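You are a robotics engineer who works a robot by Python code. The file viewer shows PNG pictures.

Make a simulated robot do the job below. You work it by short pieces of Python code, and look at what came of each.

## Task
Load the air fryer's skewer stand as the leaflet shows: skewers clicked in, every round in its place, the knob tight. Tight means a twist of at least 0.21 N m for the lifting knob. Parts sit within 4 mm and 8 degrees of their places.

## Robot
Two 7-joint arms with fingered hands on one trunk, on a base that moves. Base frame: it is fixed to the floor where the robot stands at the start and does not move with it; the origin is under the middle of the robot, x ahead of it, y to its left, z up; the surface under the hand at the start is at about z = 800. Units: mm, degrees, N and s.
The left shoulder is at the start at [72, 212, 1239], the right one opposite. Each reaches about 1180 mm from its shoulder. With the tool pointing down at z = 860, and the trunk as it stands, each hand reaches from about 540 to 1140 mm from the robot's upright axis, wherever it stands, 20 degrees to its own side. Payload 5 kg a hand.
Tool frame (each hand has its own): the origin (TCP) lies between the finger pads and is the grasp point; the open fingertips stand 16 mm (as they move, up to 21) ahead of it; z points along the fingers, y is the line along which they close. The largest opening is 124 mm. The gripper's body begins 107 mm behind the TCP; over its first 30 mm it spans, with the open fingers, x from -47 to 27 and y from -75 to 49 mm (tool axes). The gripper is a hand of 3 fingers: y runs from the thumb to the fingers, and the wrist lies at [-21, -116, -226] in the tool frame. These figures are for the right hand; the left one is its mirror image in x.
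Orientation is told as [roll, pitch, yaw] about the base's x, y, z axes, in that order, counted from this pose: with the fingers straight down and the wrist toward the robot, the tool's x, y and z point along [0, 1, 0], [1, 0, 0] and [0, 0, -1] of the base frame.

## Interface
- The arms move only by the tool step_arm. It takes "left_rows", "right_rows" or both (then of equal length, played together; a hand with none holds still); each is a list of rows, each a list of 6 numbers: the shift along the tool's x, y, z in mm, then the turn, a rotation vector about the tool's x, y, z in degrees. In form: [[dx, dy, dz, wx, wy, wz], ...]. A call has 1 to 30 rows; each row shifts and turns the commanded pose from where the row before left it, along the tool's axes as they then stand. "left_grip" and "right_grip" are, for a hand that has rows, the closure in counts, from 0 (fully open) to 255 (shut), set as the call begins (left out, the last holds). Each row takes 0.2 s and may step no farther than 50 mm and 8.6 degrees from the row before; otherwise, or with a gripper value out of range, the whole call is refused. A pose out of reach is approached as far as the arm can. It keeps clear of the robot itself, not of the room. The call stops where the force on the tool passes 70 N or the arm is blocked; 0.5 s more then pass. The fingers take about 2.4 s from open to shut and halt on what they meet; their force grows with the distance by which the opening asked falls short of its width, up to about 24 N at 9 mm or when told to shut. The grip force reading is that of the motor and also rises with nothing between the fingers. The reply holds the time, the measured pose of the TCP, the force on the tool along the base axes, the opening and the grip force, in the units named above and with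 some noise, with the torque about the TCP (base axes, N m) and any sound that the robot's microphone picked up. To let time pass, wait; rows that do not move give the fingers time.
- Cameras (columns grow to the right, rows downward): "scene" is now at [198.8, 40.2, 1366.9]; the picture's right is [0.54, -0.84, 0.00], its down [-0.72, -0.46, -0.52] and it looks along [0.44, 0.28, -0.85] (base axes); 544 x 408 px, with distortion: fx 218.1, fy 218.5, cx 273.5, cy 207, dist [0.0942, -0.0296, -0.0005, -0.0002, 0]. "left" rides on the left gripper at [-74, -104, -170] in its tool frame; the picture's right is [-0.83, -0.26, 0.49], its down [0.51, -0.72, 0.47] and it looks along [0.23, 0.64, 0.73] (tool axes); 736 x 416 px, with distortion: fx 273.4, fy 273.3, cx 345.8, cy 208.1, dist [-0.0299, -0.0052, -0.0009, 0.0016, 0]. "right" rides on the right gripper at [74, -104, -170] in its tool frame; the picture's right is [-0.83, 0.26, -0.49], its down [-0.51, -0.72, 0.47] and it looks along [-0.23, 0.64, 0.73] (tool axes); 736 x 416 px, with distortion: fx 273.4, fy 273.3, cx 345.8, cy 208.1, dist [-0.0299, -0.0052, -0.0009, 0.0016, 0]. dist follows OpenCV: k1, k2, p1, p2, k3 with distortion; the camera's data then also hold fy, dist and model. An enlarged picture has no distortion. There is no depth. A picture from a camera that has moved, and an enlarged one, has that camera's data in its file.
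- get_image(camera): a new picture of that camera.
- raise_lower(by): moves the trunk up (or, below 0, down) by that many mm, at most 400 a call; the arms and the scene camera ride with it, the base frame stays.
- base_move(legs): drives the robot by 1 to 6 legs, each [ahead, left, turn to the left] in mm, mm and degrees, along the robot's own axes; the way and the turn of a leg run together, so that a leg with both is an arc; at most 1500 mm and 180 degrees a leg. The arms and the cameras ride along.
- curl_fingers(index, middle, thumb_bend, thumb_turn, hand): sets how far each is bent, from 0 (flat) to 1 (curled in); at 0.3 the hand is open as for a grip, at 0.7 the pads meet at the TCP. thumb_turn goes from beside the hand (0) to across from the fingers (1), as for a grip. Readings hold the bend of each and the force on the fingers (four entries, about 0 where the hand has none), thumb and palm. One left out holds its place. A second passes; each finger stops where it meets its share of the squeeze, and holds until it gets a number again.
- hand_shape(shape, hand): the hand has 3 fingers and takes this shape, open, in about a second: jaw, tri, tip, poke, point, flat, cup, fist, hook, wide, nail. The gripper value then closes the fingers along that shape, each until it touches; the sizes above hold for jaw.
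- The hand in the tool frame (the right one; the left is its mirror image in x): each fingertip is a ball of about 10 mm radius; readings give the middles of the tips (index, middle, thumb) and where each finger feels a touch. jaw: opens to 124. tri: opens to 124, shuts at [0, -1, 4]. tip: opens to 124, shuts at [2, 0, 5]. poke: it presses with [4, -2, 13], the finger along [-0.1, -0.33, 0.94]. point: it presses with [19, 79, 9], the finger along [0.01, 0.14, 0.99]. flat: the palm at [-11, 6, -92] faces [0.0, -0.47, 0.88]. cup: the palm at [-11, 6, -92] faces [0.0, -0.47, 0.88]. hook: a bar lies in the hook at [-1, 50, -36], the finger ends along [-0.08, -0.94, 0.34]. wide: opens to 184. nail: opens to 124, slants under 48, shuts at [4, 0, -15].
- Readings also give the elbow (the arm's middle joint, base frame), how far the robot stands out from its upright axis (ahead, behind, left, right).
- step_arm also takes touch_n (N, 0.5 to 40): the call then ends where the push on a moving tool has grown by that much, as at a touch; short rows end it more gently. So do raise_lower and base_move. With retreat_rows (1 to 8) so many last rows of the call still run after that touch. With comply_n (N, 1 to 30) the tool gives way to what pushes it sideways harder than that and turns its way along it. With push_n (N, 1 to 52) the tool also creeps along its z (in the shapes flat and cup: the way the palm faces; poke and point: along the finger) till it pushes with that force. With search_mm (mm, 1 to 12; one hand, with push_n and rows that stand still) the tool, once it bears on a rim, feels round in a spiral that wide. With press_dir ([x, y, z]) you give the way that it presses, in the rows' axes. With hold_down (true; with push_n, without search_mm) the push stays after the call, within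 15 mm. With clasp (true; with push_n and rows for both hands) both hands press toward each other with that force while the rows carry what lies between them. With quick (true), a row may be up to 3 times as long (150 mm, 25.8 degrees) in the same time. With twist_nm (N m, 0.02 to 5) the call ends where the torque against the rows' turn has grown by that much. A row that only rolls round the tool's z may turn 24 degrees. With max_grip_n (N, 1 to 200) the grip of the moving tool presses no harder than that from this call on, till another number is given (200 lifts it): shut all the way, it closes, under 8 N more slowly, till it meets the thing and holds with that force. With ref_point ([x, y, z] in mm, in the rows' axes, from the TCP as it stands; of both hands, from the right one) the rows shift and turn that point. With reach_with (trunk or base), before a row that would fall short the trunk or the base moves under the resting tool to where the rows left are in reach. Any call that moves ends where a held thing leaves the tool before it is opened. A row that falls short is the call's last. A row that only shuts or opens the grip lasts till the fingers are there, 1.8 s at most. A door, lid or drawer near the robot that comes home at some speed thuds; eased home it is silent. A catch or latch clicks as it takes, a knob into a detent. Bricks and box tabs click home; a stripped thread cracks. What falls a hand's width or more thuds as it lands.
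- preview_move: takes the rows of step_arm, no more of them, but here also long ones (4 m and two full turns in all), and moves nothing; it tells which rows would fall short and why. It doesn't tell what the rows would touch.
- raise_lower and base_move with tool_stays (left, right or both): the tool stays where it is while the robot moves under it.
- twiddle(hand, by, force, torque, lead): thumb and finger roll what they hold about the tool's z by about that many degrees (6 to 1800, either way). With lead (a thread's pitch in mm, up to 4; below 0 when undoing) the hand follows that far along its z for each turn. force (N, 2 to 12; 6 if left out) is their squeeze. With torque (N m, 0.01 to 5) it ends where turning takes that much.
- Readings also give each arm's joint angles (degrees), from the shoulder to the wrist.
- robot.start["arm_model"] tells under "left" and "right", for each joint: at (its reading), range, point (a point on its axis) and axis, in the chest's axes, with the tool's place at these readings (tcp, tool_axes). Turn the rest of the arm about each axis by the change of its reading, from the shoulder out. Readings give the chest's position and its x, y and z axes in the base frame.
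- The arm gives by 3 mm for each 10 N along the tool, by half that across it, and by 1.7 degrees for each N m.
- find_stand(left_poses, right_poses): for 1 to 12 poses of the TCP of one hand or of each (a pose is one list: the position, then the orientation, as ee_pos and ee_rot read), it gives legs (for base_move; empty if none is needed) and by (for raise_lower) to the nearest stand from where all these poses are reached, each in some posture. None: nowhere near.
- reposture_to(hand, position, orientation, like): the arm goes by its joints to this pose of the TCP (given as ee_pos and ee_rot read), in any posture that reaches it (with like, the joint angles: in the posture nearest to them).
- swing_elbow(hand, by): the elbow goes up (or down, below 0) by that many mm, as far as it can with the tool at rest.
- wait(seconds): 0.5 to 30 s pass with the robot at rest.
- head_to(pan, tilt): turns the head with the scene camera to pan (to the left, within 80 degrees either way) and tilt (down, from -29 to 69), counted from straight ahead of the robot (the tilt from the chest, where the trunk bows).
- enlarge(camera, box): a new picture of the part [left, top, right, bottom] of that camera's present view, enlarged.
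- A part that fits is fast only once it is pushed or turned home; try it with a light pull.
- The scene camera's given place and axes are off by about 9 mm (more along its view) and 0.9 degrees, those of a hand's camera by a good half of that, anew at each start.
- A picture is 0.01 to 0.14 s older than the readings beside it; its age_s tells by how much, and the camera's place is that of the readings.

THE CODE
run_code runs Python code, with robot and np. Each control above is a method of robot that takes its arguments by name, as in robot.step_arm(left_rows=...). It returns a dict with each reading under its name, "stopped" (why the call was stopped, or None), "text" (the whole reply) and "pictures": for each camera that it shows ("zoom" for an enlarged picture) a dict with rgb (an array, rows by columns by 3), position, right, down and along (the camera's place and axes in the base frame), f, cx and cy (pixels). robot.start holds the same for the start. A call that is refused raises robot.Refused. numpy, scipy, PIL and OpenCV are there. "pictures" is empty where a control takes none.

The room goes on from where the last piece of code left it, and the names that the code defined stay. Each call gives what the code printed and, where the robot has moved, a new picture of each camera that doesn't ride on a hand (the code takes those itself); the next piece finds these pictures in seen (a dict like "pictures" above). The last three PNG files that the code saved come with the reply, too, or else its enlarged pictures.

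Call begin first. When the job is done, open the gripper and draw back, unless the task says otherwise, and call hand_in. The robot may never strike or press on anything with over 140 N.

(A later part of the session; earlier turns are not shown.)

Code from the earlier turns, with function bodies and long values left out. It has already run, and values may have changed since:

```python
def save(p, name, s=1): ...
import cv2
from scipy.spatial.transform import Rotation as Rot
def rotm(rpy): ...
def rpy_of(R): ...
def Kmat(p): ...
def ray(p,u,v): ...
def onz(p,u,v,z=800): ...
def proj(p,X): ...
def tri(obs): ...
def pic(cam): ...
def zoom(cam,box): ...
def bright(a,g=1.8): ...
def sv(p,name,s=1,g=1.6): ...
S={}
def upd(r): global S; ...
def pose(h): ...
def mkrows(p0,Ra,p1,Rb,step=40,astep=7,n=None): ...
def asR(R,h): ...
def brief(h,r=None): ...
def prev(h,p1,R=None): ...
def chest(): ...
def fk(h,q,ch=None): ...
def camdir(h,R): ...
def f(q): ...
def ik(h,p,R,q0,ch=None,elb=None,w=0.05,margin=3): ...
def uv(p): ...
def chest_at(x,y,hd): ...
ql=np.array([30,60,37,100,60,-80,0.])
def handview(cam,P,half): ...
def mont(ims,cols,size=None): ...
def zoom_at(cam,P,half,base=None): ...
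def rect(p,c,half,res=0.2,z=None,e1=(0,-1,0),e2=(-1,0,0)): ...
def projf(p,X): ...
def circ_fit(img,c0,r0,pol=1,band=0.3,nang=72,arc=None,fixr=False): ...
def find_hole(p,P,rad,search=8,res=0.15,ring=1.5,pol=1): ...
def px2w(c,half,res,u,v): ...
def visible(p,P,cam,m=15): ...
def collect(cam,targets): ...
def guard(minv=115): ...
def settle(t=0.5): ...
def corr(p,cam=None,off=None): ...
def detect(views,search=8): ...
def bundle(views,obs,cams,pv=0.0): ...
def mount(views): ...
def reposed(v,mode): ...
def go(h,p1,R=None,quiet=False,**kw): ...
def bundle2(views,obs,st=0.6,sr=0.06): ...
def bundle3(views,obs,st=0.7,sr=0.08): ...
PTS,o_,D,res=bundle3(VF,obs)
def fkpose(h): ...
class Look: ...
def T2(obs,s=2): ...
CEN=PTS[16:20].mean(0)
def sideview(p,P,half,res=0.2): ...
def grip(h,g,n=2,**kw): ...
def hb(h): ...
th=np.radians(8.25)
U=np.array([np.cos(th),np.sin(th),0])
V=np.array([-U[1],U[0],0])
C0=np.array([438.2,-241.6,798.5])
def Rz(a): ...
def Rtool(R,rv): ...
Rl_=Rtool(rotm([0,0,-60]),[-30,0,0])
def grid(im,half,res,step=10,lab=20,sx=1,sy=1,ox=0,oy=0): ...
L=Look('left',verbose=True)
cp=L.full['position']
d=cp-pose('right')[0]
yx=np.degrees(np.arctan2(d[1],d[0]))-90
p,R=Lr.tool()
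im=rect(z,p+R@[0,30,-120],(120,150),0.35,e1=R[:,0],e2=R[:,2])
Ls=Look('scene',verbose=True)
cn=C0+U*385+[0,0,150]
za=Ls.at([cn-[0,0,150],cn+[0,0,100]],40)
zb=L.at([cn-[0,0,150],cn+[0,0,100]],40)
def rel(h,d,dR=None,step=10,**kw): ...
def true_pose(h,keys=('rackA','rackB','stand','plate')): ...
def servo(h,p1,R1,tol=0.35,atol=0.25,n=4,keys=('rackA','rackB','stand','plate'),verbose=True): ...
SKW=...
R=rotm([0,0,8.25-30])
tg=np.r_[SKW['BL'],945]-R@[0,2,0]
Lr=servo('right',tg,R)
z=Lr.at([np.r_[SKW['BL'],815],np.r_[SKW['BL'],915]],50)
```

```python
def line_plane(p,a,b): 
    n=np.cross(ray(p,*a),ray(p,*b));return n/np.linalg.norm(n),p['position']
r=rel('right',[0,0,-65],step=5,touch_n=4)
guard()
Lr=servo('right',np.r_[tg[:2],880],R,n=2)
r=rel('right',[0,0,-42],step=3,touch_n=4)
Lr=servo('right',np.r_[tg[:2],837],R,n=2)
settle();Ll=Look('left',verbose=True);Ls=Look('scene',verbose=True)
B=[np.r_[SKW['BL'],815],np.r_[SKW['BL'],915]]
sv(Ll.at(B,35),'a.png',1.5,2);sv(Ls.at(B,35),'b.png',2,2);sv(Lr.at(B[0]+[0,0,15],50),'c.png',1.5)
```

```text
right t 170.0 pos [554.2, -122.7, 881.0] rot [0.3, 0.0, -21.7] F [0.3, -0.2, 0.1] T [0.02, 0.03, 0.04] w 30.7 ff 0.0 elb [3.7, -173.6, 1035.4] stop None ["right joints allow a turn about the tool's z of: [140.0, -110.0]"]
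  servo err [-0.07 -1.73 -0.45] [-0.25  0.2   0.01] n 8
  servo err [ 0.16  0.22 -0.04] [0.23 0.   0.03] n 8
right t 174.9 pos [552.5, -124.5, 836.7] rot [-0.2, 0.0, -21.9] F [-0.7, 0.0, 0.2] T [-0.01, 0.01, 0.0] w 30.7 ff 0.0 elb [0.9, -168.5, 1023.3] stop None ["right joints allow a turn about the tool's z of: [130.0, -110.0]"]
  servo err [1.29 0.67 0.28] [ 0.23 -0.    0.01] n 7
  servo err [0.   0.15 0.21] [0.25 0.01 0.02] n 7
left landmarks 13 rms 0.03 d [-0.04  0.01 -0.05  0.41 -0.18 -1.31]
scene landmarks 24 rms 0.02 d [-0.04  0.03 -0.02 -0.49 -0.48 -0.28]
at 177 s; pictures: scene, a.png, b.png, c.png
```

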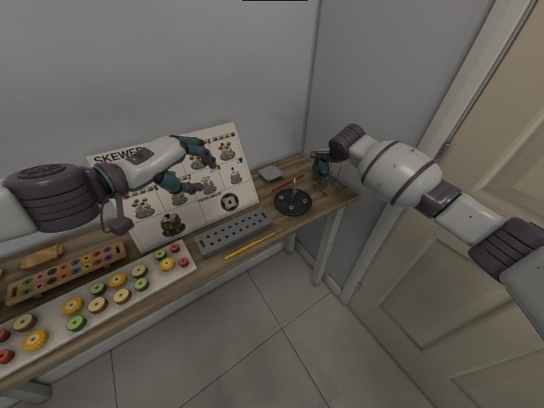

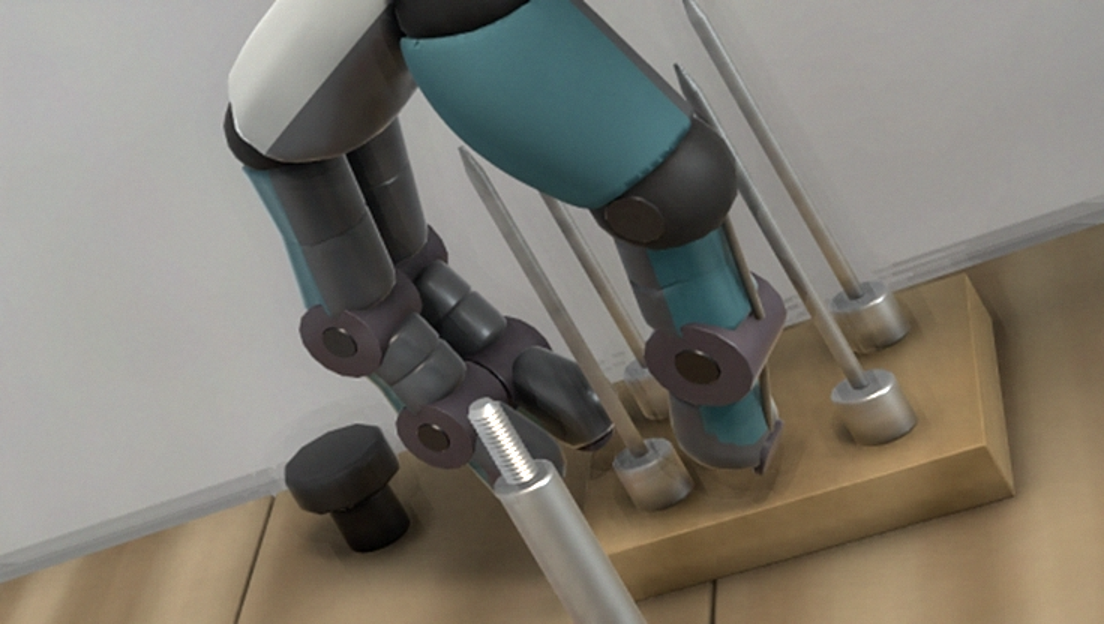

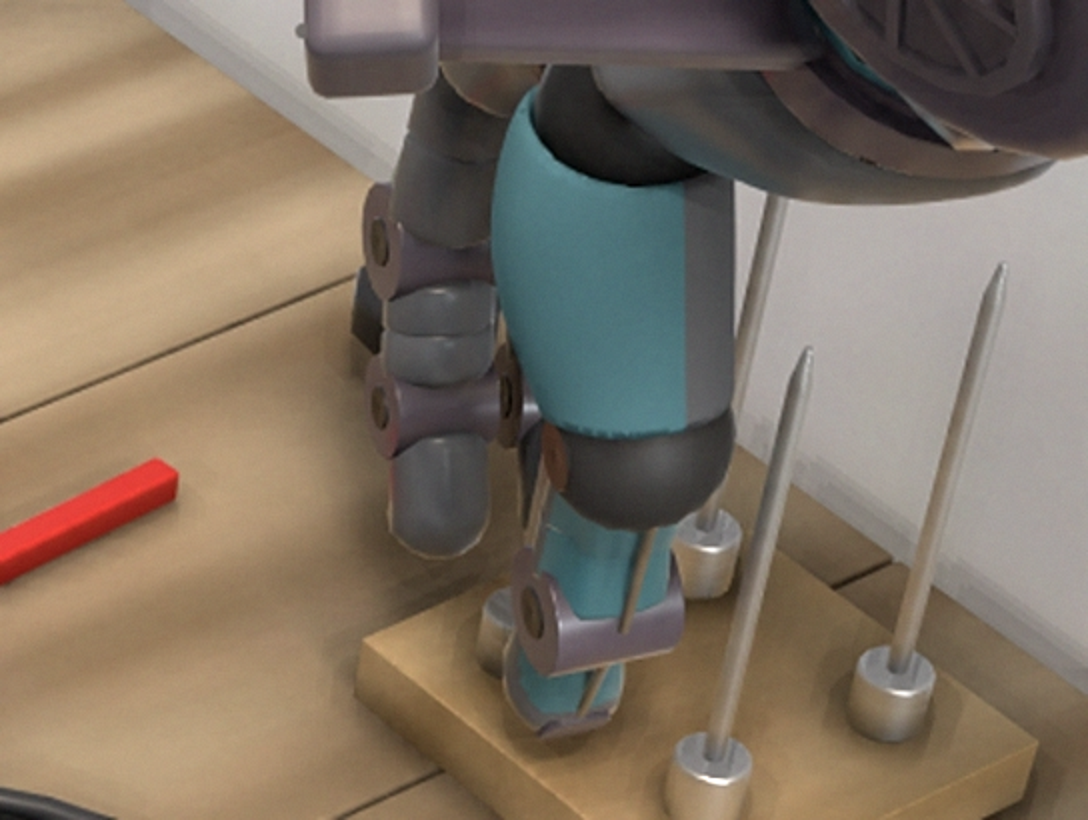

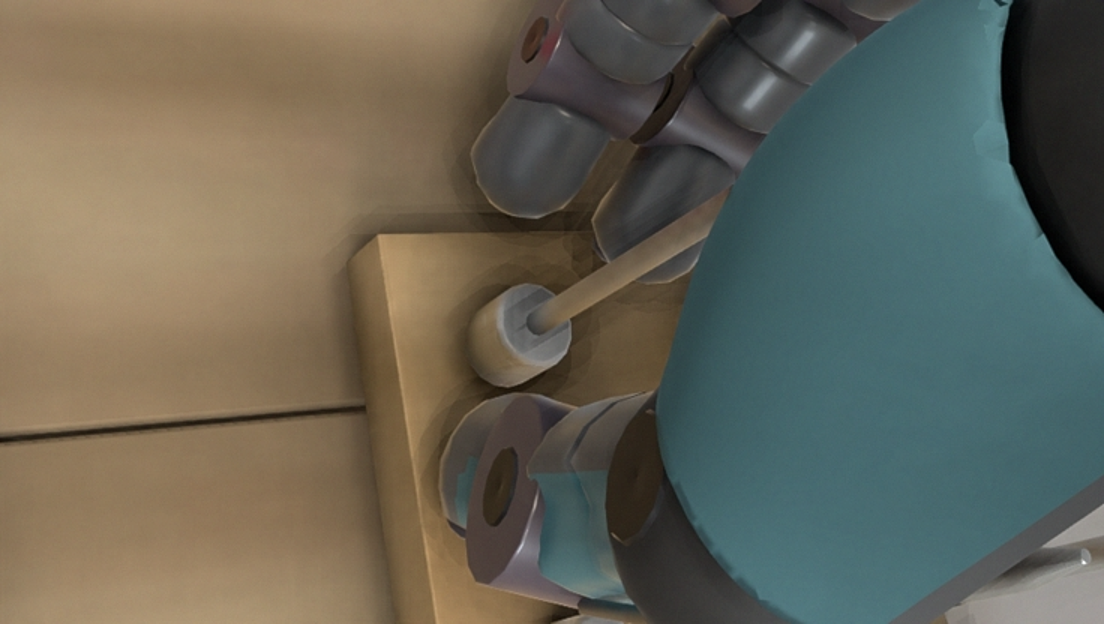

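```python
grip('right',208);settle();hb('right')
r=rel('right',[0,0,-11],step=0.6,touch_n=2.0);hb('right')
settle();brief('right');p,R_,Lr=true_pose('right');print(p,fkpose('right')[0])
sv(Ll.at(B[0]+[0,0,20],35),'a.png',1.5,2)
```

```text
w 23.0 ff 0.0 tips [[12.1, 21.1, 5.5], [-12.4, 21.6, 5.2], [-0.3, -21.4, 3.3]] forces [0.0, 0.0, 0.1, 0.1, 0.0, 0.0] {}
right t 182.2 pos [554.6, -123.5, 830.1] rot [-0.3, -0.1, -21.6] F [0.2, -0.2, 0.2] T [-0.01, -0.01, 0.0] w 23.0 ff 0.0 elb [3.4, -167.0, 1021.1] stop stopped in row 15 (right hand): the force on the tool changed by as much as was asked; the commanded pose now lies on the row's line, as far along as the tool got ["right joints allow a turn about the tool's z of: [130.0, -110.0]", "stopped in row 15 (right hand): the force on the tool changed by as much as was asked; the commanded pose now lies on the row's line, as far along as the tool got"]
  w 23.0 ff 0.0 tips [[12.1, 21.1, 5.5], [-12.4, 21.6, 5.2], [-0.3, -21.4, 3.3]] forces [0.0, 0.1, 0.1, 0.1, 0.1, 0.0] {}
right t 182.7 pos [554.6, -123.5, 830.1] rot [-0.3, -0.1, -21.6] F [-0.1, -0.3, -0.3] T [0.0, 0.0, -0.03] w 23.0 ff 0.1 elb [3.4, -167.0, 1021.1] stop None 
[ 553.54 -122.86  830.32] [ 554.56 -123.44  829.15]
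at 183 s; pictures: scene, a.png
```

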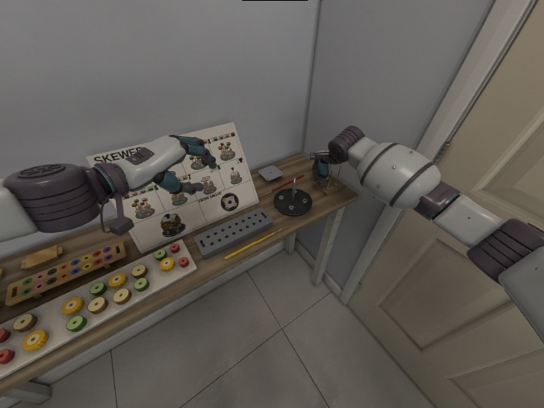

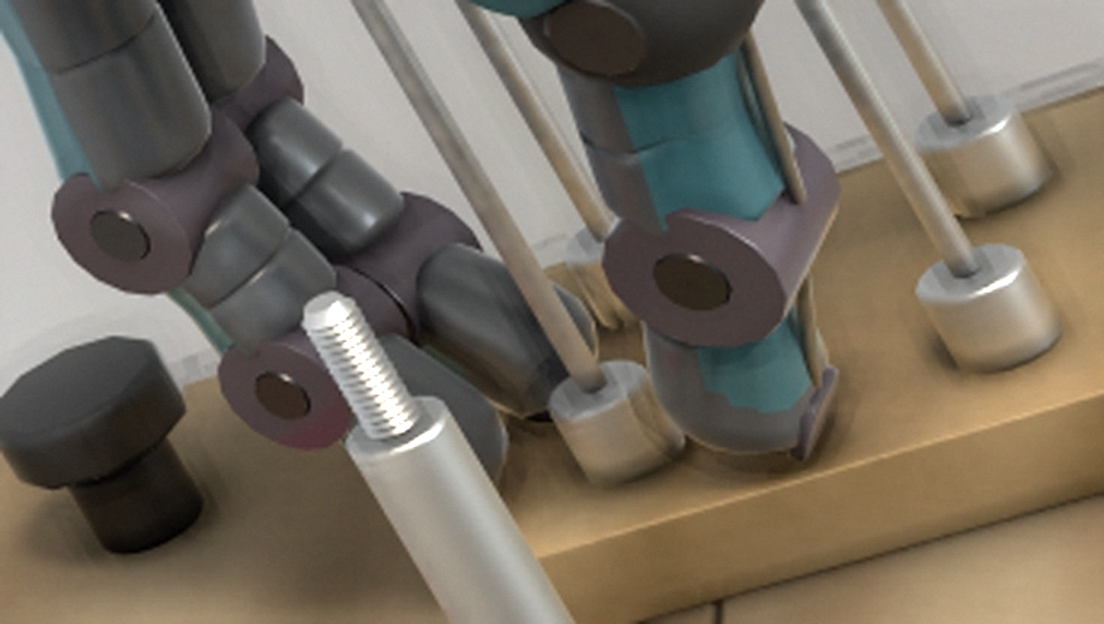

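```python
rel('right',[0.6,-0.7,0.2],quiet=True)
r=grip('right',255,n=1,max_grip_n=14);settle();brief('right');hb('right');print(r['text'])
p,R_,Lr=true_pose('right');print(p)
sv(Ll.at(B,35),'a.png',1.5,2);sv(Lr.at(B[0]+[0,0,15],40),'c.png',1.5)
```

```text
right t 185.2 pos [553.0, -124.0, 830.3] rot [-0.1, -0.1, -21.7] F [0.1, -0.6, 0.2] T [0.04, 0.02, 0.02] w 1.1 ff 9.9 elb [3.2, -165.0, 1022.6] stop None 
  w 1.1 ff 9.9 tips [[13.2, 9.1, 4.1], [-12.2, 7.0, 3.7], [-0.1, -13.3, 2.9]] forces [5.9, 4.6, 0.0, 0.1, 9.5, 0.0] {'right_touch': [[7.1, 5.7, 5.5], [-6.2, 4.4, 4.4], [1.9, -5.1, 5.5]]}
t: 184.7
left_ee_pos: [449.5, 330.5, 1069.7]
left_ee_rot: [-0.4, -42.0, -59.8]
left_wrist_force: [0.1, 0.0, 1.2]
left_mean force: [0.09, -0.05, -0.02]
left_wrist_torque: [-0.03, 0.0, -0.01]
left_grip_width: 42.2
left_finger_force: 0.1
left_shape: jaw
left_bend: [0.56, 0.57, 0.56, 1.0]
left_finger forces: [0.1, 0.0, 0.0, 0.0, 0.0, 0.1]
left_fingertips: [[-7.5, 30.1, 5.3], [16.4, 29.4, 3.8], [0.8, -31.5, 3.4]]
left_joint angles: [-65.4, 112.8, 81.3, 128.5, 4.0, -17.0, 81.5]
left_elbow: [215.5, 961.8, 1226.9]
right_ee_pos: [554.4, -124.4, 831.6]
right_ee_rot: [-0.2, 0.1, -21.8]
right_wrist_force: [0.7, 0.5, 1.2]
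right_mean force: [-0.27, 0.24, 0.68]
right_wrist_torque: [0.02, 0.04, -0.02]
right_grip_width: 0.1
right_finger_force: 10.1
right_shape: tri
right_bend: [0.69, 0.7, 0.69, 1.0]
right_finger forces: [2.4, 1.3, 0.1, 0.0, 4.2, 0.0]
right_fingertips: [[13.2, 9.1, 4.1], [-11.4, 7.9, 4.9], [0.7, -14.7, 3.3]]
right_touch: [[7.8, 5.2, 5.3], [-3.9, 3.9, 6.2], [1.3, -8.0, 6.5]]
right_joint angles: [78.0, 41.6, -49.3, 81.7, 38.3, -66.6, 37.7]
right_elbow: [0.1, -165.6, 1024.6]
right joints allow a turn about the tool's z of: [130.0, -110.0]
trunk travel left (down, up): [-434.0, 129.0]
robot x, y, heading: [-228.2, 424.2, -15.2]
stands out: [958.0, 260.0, 720.0, 605.0]
chest position: [-177.0, 410.1, 1247.9]
chest axes: [[0.859, -0.2336, -0.4555], [0.2624, 0.965, -0.0001], [0.4395, -0.1195, 0.8903]]
head pan, tilt: [-9.9, 44.9]
[ 552.98 -123.78  830.68]
at 185 s; pictures: scene, a.png, c.png
```

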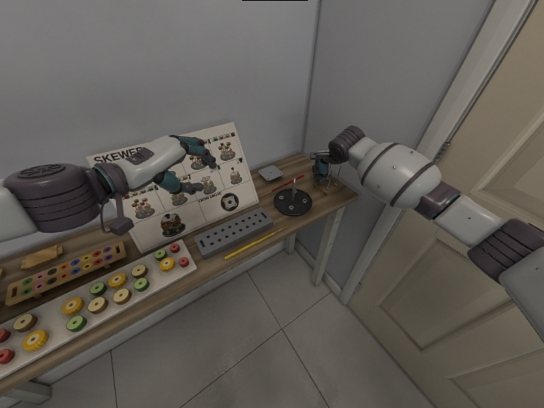

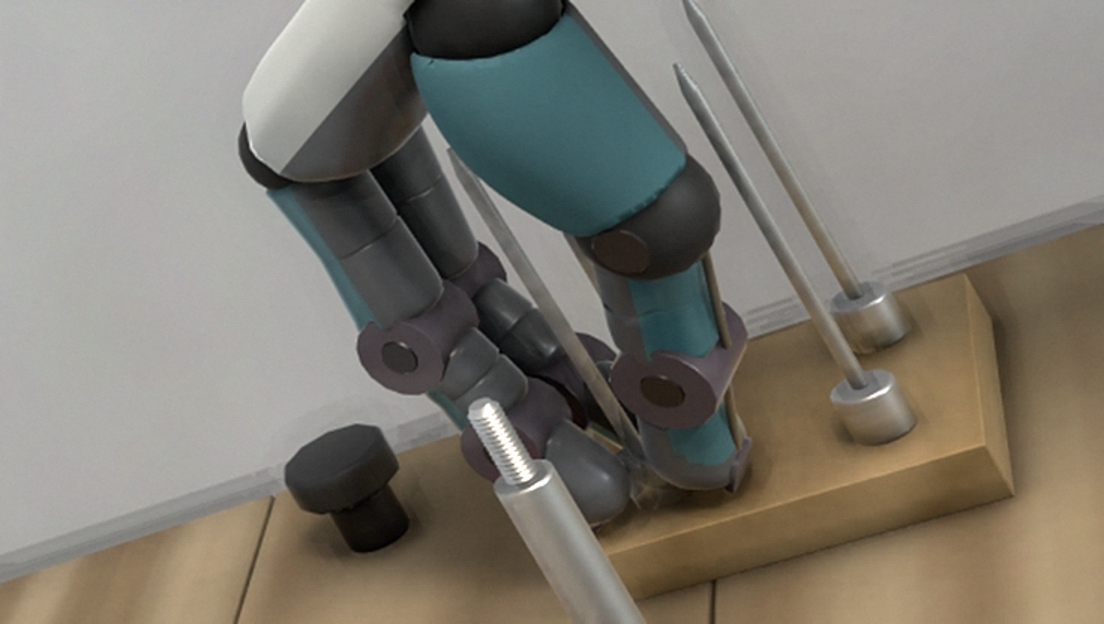

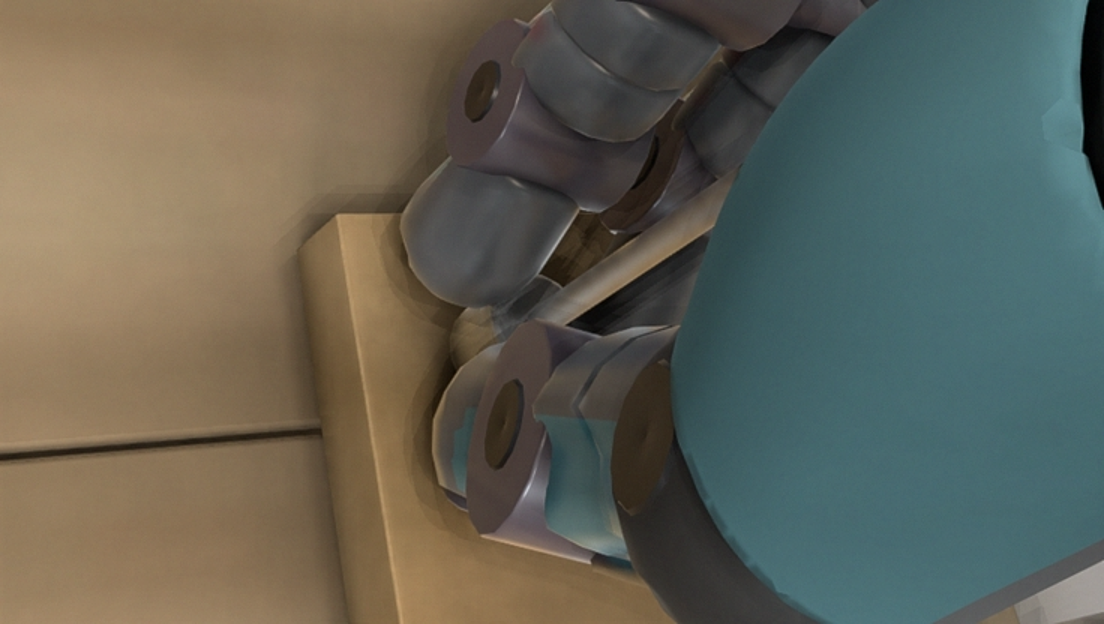

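```python
def hb(h): print('  w',S[h+'_grip_width'],'ff',S[h+'_finger_force'],'tips',S[h+'_fingertips'],'forces',S[h+'_finger forces'],'touch',S['last'].get(h+'_touch'))
r=rel('right',[0,0,6],step=1,touch_n=8);hb('right')
if not r['stopped']:
    r=rel('right',[0,0,12],step=1.5,touch_n=8);hb('right')
settle();p,R_,Lr=true_pose('right');print(p)
sv(Ll.at([B[0],B[1]+[0,0,15]],30),'a.png',1.5,2);sv(Lr.at(B[0]+[0,0,25],40),'c.png',1.5);sv(Ls.at(B[0]+[0,0,25],40),'b.png',1.5,2)
```

```text
right t 186.9 pos [554.8, -124.3, 836.8] rot [-0.1, -0.1, -21.7] F [-0.2, 0.2, 0.1] T [0.0, -0.01, -0.01] w 1.2 ff 9.3 elb [4.4, -166.1, 1023.2] stop None ["right joints allow a turn about the tool's z of: [130.0, -110.0]"]
  w 1.2 ff 9.3 tips [[13.2, 9.1, 4.1], [-12.2, 7.0, 3.7], [-0.1, -13.3, 2.9]] forces [6.2, 4.5, 0.0, 0.1, 9.2, 0.0] touch [[7.2, 5.6, 4.7], [-4.8, 4.7, 4.8], [1.0, -5.6, 5.2]]
right t 188.8 pos [555.4, -122.7, 848.6] rot [-0.1, -0.1, -21.7] F [-0.9, -0.2, -0.4] T [-0.03, -0.04, -0.01] w 1.2 ff 9.8 elb [3.2, -171.5, 1026.8] stop None ["right joints allow a turn about the tool's z of: [90.0, -110.0]"]
  w 1.2 ff 9.8 tips [[13.2, 9.1, 4.1], [-12.2, 7.0, 3.7], [-0.1, -13.3, 2.9]] forces [6.1, 4.6, 0.0, 0.0, 9.3, 0.0] touch [[6.6, 5.6, 4.8], [-4.9, 3.6, 5.5], [0.4, -5.4, 5.3]]
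[ 554.52 -123.5   847.81]
at 189 s; pictures: scene, a.png, c.png, b.png
```

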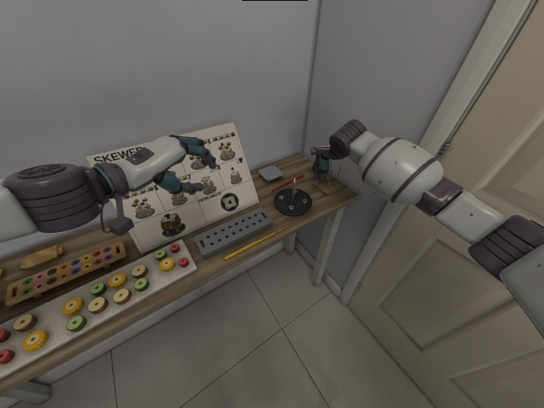

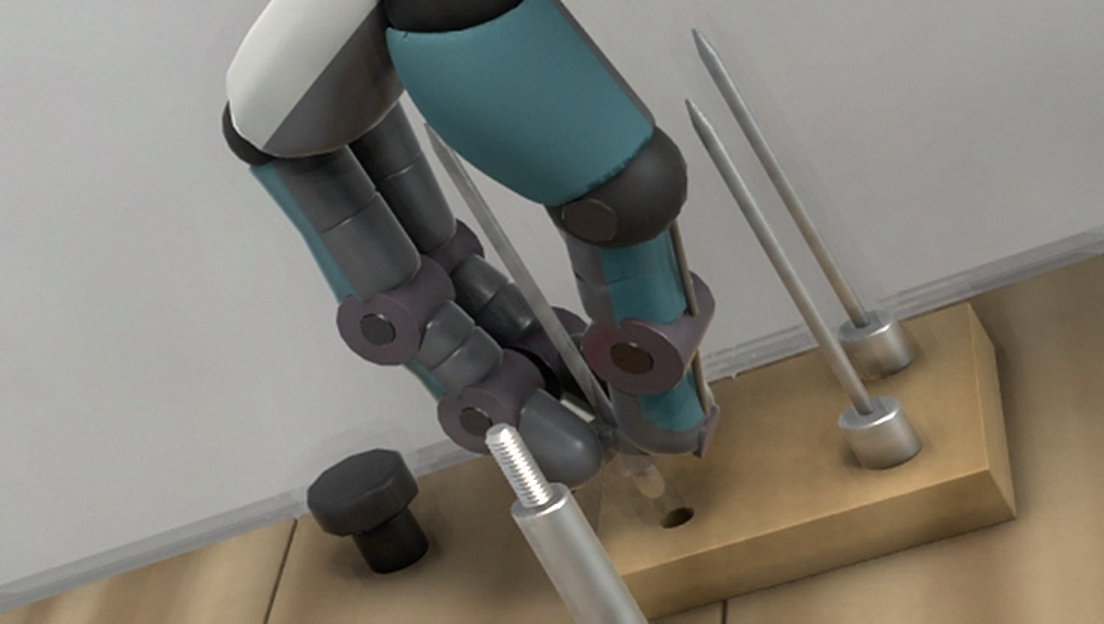

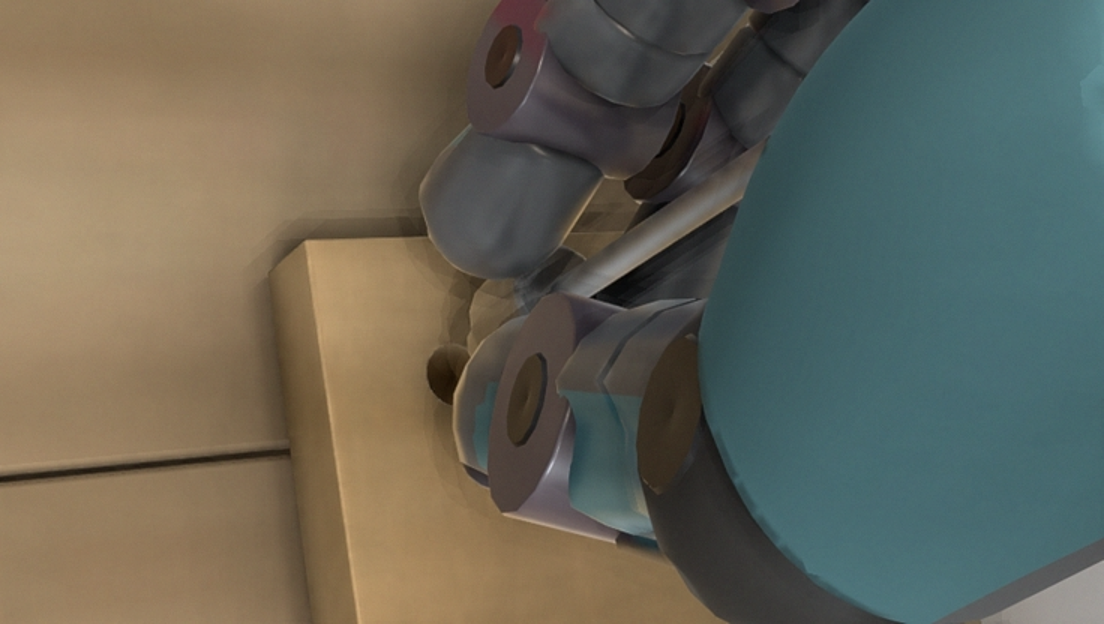

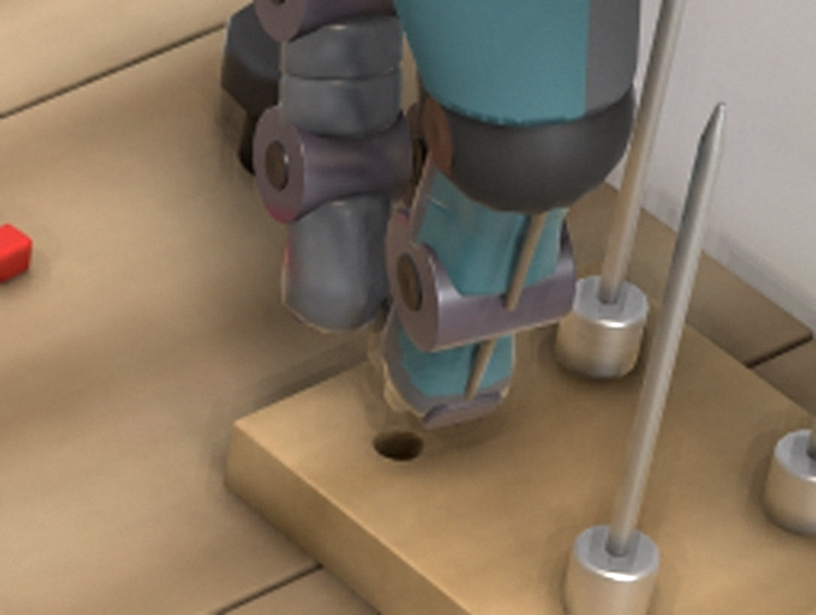

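```python
rel('right',[0,0,125],step=10,touch_n=6);hb('right');guard()
MEAS=np.array([500,110,965.])
cp=Ll.full['position'];d=cp-MEAS;yx=np.degrees(np.arctan2(d[1],d[0]))-90;print(yx)
def held_views(h,yaws,Lobs,pos,half=(25,65),cz=-30,res=0.15):
    out=[]
    for y in yaws:
        go(h,pos,[0,0,y],step=20,astep=5,quiet=True);guard();settle()
        p,R,Lk=true_pose(h)
        z=Lobs.at([p+R@[0,0,cz-half[1]],p+R@[0,0,cz+half[1]]],5);z2=Lobs.at(p+R@[0,0,15],22)
        out.append((p,R,z,z2));print(y,p,rpy_of(R),Lk.n)
    return out
HV=held_views('right',[yx,yx-55],Ll,MEAS);hb('right')
ims=[]
for p,R,z,z2 in HV:
    c=p+R@[0,0,-30];im,e1=sideview(z,c,(35,70),0.15);ims.append(grid(bright(im,2.2),(35,70),0.15,oy=-30,step=5,lab=10))
sv(mont(ims,2),'a.png',g=1)
```

```text
right t 194.6 pos [557.4, -124.7, 973.5] rot [-0.3, 0.3, -21.7] F [0.3, -0.2, 0.0] T [-0.04, 0.03, -0.02] w 1.2 ff 9.8 elb [25.5, -181.9, 1073.3] stop None ["right joints allow a turn about the tool's z of: [140.0, -120.0]"]
  w 1.2 ff 9.8 tips [[13.2, 9.1, 4.1], [-12.2, 7.0, 3.7], [-0.1, -13.3, 2.9]] forces [6.1, 4.5, 0.0, 0.0, 9.2, 0.1] touch [[7.4, 5.9, 4.9], [-4.9, 4.5, 4.0], [1.4, -5.7, 5.3]]
30.759959641180885
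30.759959641180885 [496.89 111.23 966.92] [ 0.21 -0.12 30.88] 18
-24.240040358819115 [500.69 110.67 964.07] [  0.32  -0.15 -24.27] 19
  w 0.0 ff 14.4 tips [[12.3, 3.9, 3.7], [-12.8, 3.7, 2.7], [-0.4, -5.1, 2.0]] forces [0.0, 0.2, 0.0, 0.0, 0.0, 0.0] touch None
at 202 s; pictures: scene, a.png
```

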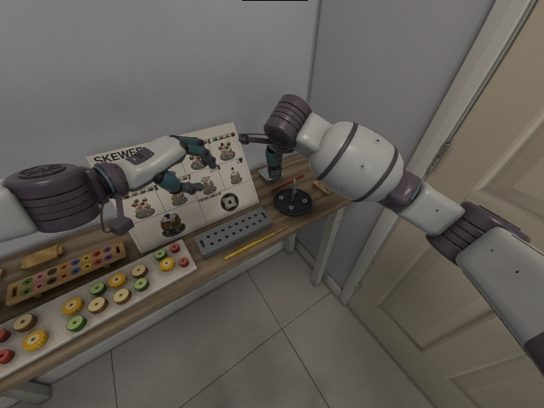

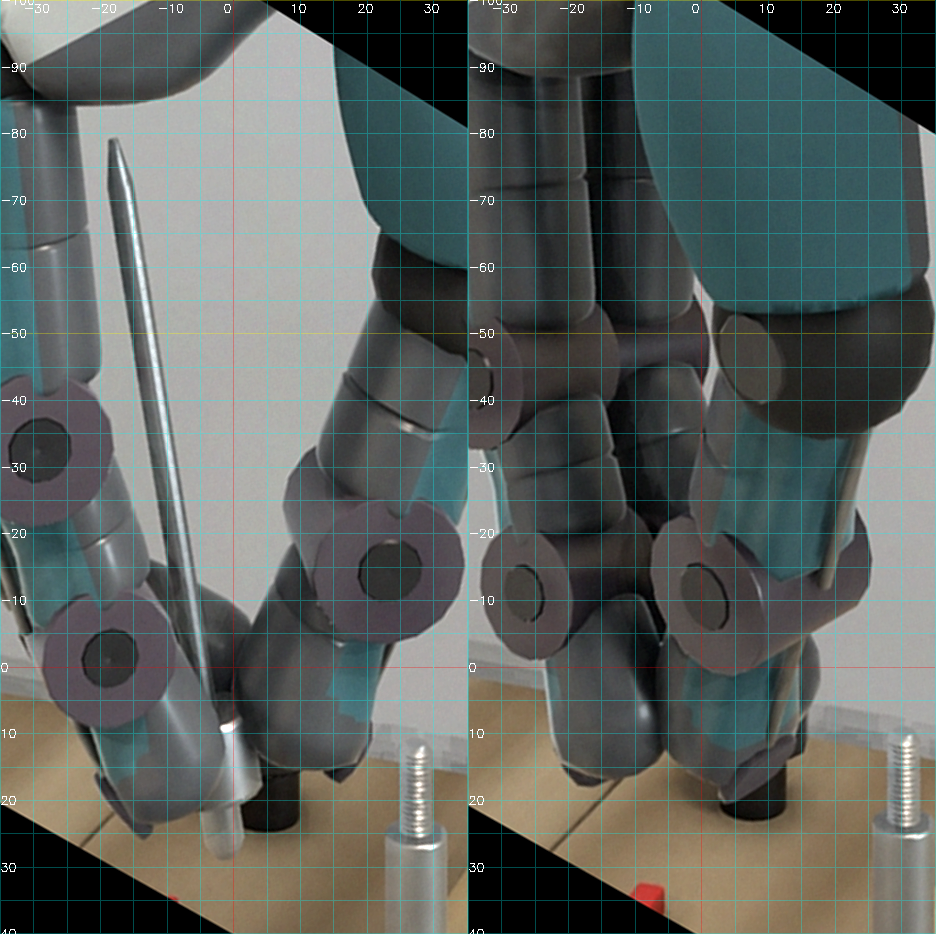

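```python
print(S['last']['text'][-600:])
Ls=Look('scene',verbose=True)
sv(Ls.at([500,110,800],170),'a.png',2,1.8)
sv(Ls.at([400,110,0],600),'b.png',2,1.5)
Lr=Look('right',verbose=True);sv(Lr.full,'c.png',1.5)
```

```text
0.0
right_finger_force: 14.4
right_shape: tri
right_bend: [0.71, 0.72, 0.71, 1.0]
right_finger forces: [0.0, 0.2, 0.0, 0.0, 0.0, 0.0]
right_fingertips: [[12.3, 3.9, 3.7], [-12.8, 3.7, 2.7], [-0.4, -5.1, 2.0]]
right_joint angles: [83.3, 33.3, -51.9, 106.8, 32.3, -96.0, 59.3]
right_elbow: [68.8, -126.9, 1027.6]
trunk travel left (down, up): [-434.0, 129.0]
robot x, y, heading: [-228.2, 424.2, -15.2]
stands out: [842.0, 260.0, 720.0, 543.0]
chest position: [-177.6, 409.0, 1250.7]
chest axes: [[0.859, -0.2336, -0.4555], [0.2624, 0.965, 0.0], [0.4396, -0.1195, 0.8902]]
head pan, tilt: [-9.9, 44.9]
scene landmarks 21 rms 0.02 d [-0.03  0.02 -0.02 -0.3  -0.4  -0.25]
right landmarks 19 rms 0.02 d [-0.02  0.01 -0.02 -1.31  0.62  0.48]
at 202 s; pictures: a.png, b.png, c.png
```

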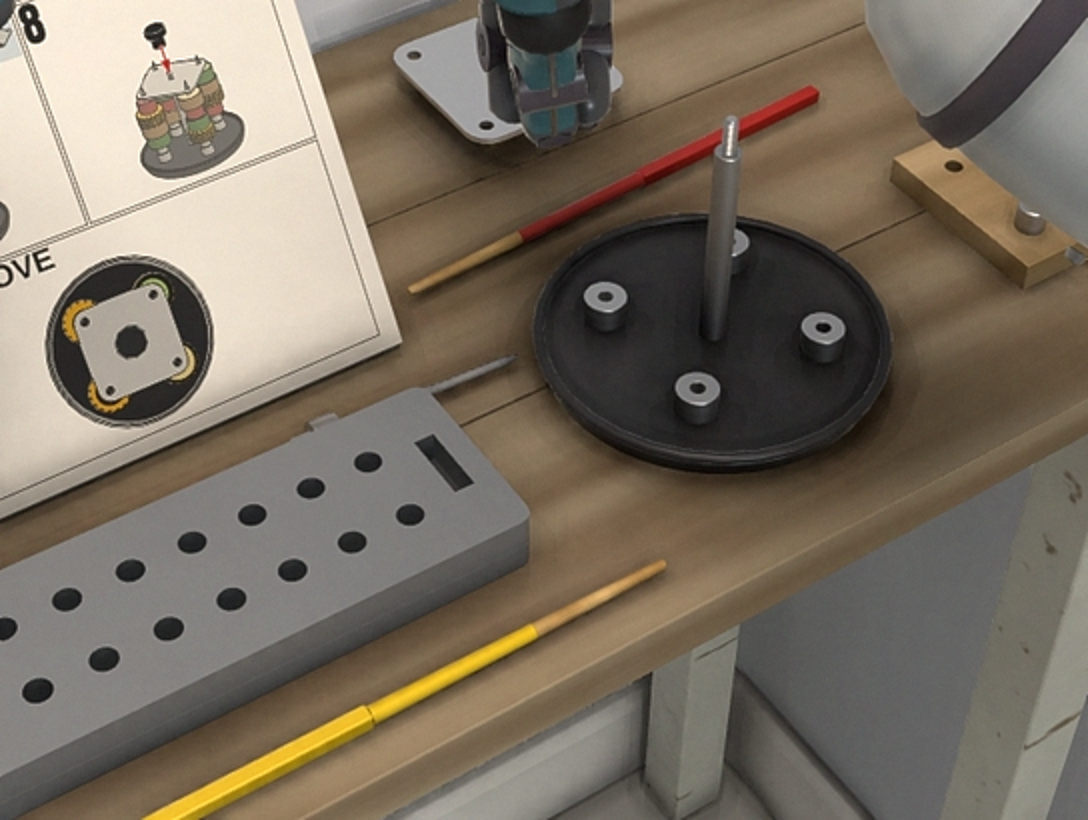

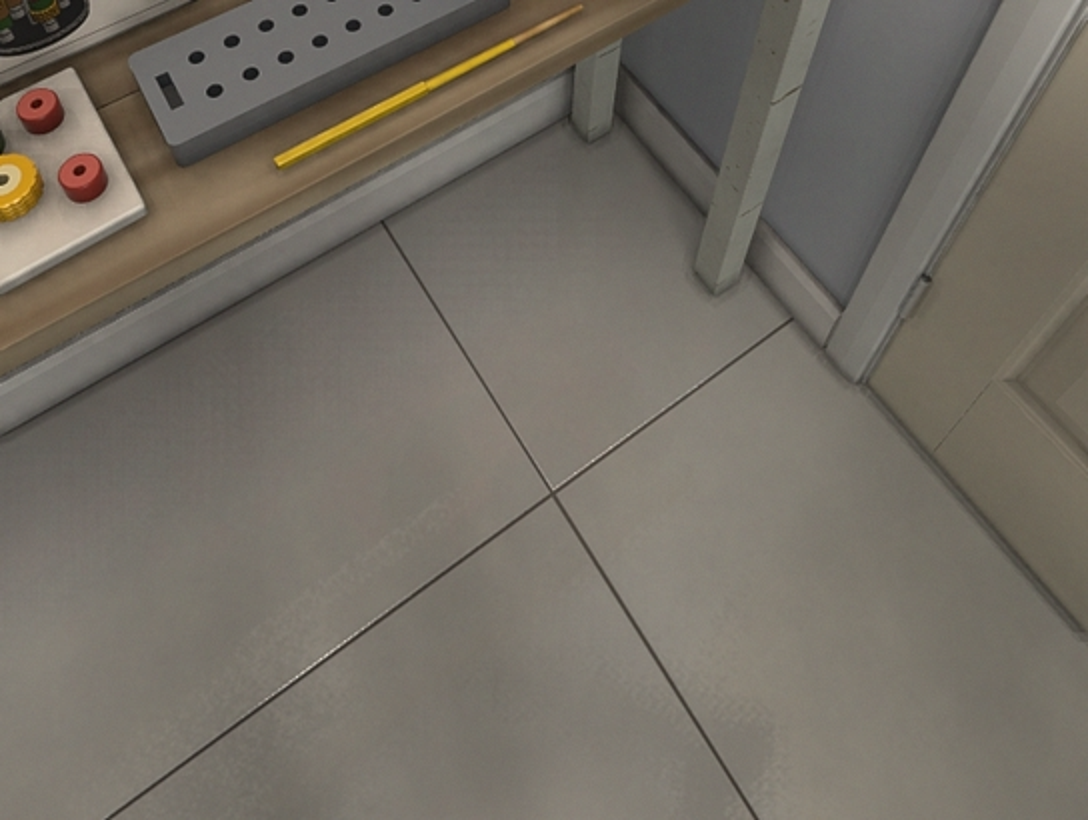

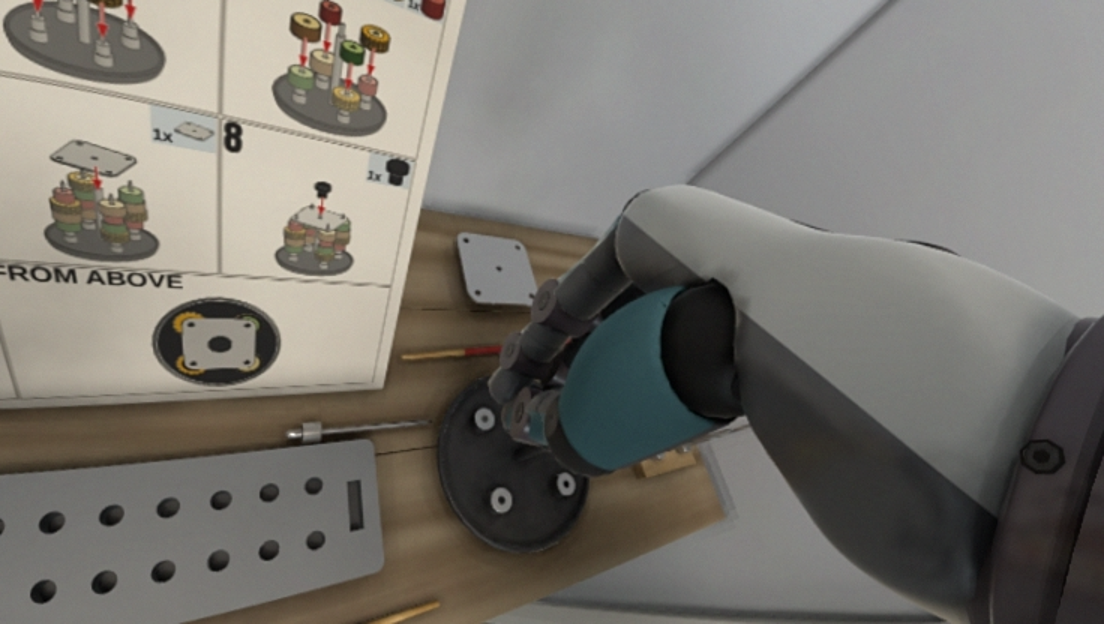

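```python
grip('right',170,max_grip_n=200)
go('right',[560,50,990],[0,10,-10]);guard();settle()
Lr=Look('right',verbose=True);print(Lr.full['position'])
c=C0+U*140+V*370+[0,0,4];print(c)
z=Lr.at(c,110);sv(z,'b.png',1.5,1.8)
def topview(p,cu,cv,zz,half,res=0.25,g=1.8,step=10,lab=20):
    c=C0+U*cu+V*cv;c[2]=zz
    return grid(bright(rect(p,c,half,res,e1=-V,e2=-U),g),half,res,step=step,lab=lab,sx=-1,sy=-1,ox=cv,oy=cu)
def grid(im,half,res,step=10,lab=20,sx=1,sy=1,ox=0,oy=0,al=0.25):
    hx,hy=(half,half) if np.isscalar(half) else half
    im=np.ascontiguousarray(im.copy());ov=im.copy()
    for k in range(-1300,1301,step):
        x=int(round((hx+sx*(k-ox))/res));y=int(round((hy+sy*(k-oy))/res));col=(255,0,0) if k==0 else (255,255,0) if k%50==0 else (0,255,255)
        if 0<=x<im.shape[1]:
            cv2.line(ov,(x,0),(x,im.shape[0]),col,1)
            if k%lab==0:
                for I in (im,ov): cv2.putText(I,str(k),(x-10,12),0,0.4,(255,255,255),1)
        if 0<=y<im.shape[0]:
            cv2.line(ov,(0,y),(im.shape[1],y),col,1)
            if k%lab==0:
                for I in (im,ov): cv2.putText(I,str(k),(0,y+4),0,0.4,(255,255,255),1)
    return cv2.addWeighted(im,1-al,ov,al,0)
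sv(topview(z,140,370,803,(110,80),0.2),'a.png',g=1)
print(uv(CEN),uv(PTS[[7,15]]))
```

```text
right t 204.2 pos [561.2, 50.3, 987.6] rot [-0.2, 10.3, -10.0] F [0.7, -0.6, 0.1] T [-0.06, -0.02, 0.02] w 39.8 ff 0.1 elb [101.6, -120.9, 1076.6] stop None ["right joints allow a turn about the tool's z of: [130.0, -120.0]"]
right landmarks 15 rms 0.03 d [ 0.01  0.03  0.01 -0.52  0.33 -0.98]
[ 504.95  137.12 1171.85]
[523.66 144.66 802.5 ]
[107.25 258.14  22.97] [[108.36 424.05  27.06]
 [ 76.35 424.21  27.06]]
at 205 s; pictures: scene, b.png, a.png
```

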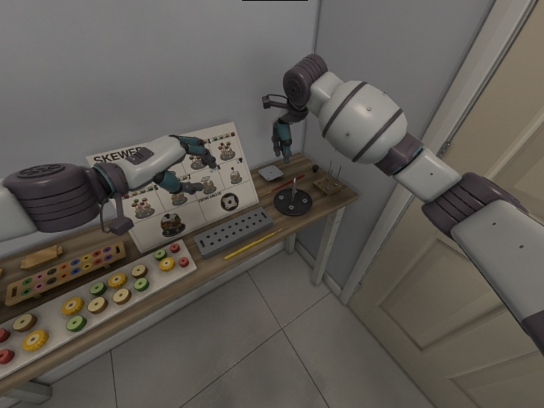

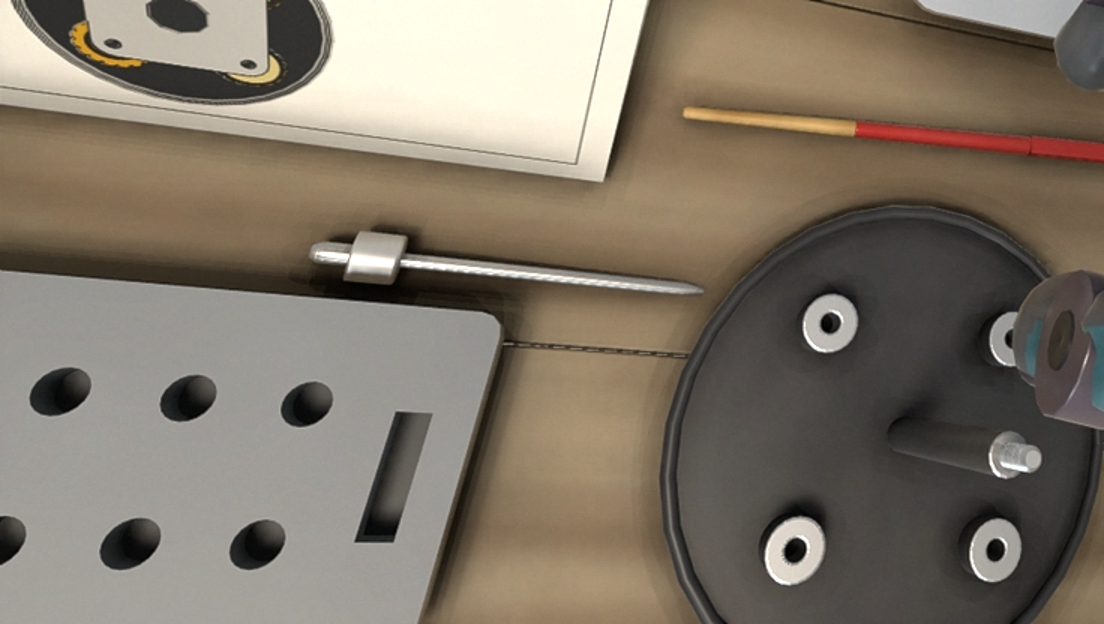

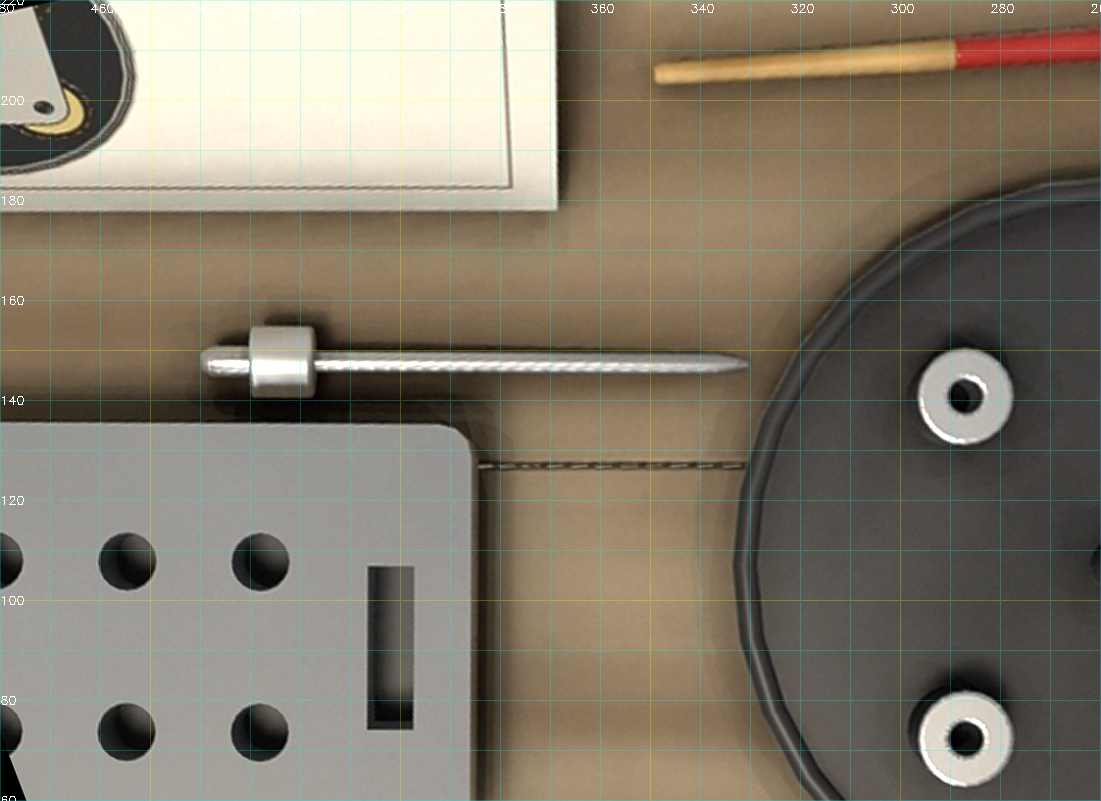

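```python
def W(u,v,z): 
    p=C0+U*u+V*v;p[2]=z;return p
ROBS=Rtool(rotm([0,0,10]),[-35,0,0]);POBS=np.array([385,-50,910.])
for ez in (880,930,980):
    q,e,pts=ik('right',POBS,ROBS,S['right_joint angles'],elb=ez);print(q.round(),round(e,1),uv(pts[3]).round(),uv(pts[5]).round())
Rh=np.stack([[0,0,-1],U,-V],1)
for p_,R_ in [(W(147.5,355,805),rotm([0,0,8.25])),(W(147.5,355,900),rotm([0,0,8.25])),(W(140,290,900),rotm([0,0,8.25])),(W(140,290,900),rotm([0,0,-37])),(W(140,290,900),Rh),(W(140,290,900),Rtool(rotm([0,0,8.25]),[0,-45,0]))]:
    for ez in (1100,1250):
        q,e,pts=ik('left',p_,R_,ql,elb=ez);print(rpy_of(R_).round(),q.round(),round(e,1),uv(pts[3]).round(),uv(pts[5]).round())
print(Rtool(rotm([0,0,8.25]),[0,-90,0]).round(2),Rh.round(2))
```

```text
[ 29.  41.   0. 118.  54. -41.  -8.] 0.0 [-662.  224.   82.] [-249.  169.  230.]
[ 30.  50.  -6. 118.  51. -34.   1.] 0.0 [-680.  179.  132.] [-249.  169.  230.]
[ 32.  58. -14. 118.  46. -27.  12.] 0.0 [-688.  142.  182.] [-249.  169.  230.]
[0. 0. 8.] [100.  14. -92.  84.  37. -87.  98.] 0.0 [ 32. 814. 302.] [ 32. 376. 232.]
[0. 0. 8.] [ 121.    8. -122.   84.   58.  -70.  114.] 0.0 [ 38. 761. 452.] [ 32. 376. 232.]
[0. 0. 8.] [ 99.  14. -80.  88.  35. -97.  91.] 0.0 [ 33. 819. 302.] [ 32. 376. 327.]
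[0. 0. 8.] [ 120.   13. -107.   88.   56.  -81.  106.] 0.0 [ 50. 801. 451.] [ 32. 376. 327.]
[0. 0. 8.] [ 99.   6. -79.  78.  34. -96.  89.] 0.0 [ 13. 753. 302.] [ 24. 311. 327.]
[0. 0. 8.] [ 120.    5. -108.   78.   59.  -80.  105.] 0.0 [ 29. 736. 451.] [ 24. 311. 327.]
[  0.   0. -37.] [ 99.  16. -78.  84.  45. -69.  48.] 0.0 [ 35. 828. 301.] [ 74. 387. 327.]
[  0.   0. -37.] [ 120.   14. -108.   84.   60.  -51.   63.] 0.0 [ 53. 812. 452.] [ 74. 387. 327.]
[-90.   0.   8.] [ 62.  21. -58.  91. -40. -24. 169.] 1.1 [-103.  940.   77.] [ 24. 516.  82.]
[-90.   0.   8.] [ 62.  21. -58.  91. -40. -24. 169.] 1.9 [-101.  941.   78.] [ 25. 516.  82.]
[-45.   0.   8.] [ 99.  25. -91.  97.  20. -57. 132.] 0.0 [ 44. 904. 301.] [ 24. 465. 246.]
[-45.   0.   8.] [ 121.   19. -119.   97.   23.  -49.  158.] 0.0 [ 61. 855. 452.] [ 24. 465. 246.]
[[-0.    0.99  0.14]
 [ 0.    0.14 -0.99]
 [-1.    0.   -0.  ]] [[ 0.    0.99  0.14]
 [ 0.    0.14 -0.99]
 [-1.    0.   -0.  ]]
at 205 s; pictures: none, as the robot has not moved
```

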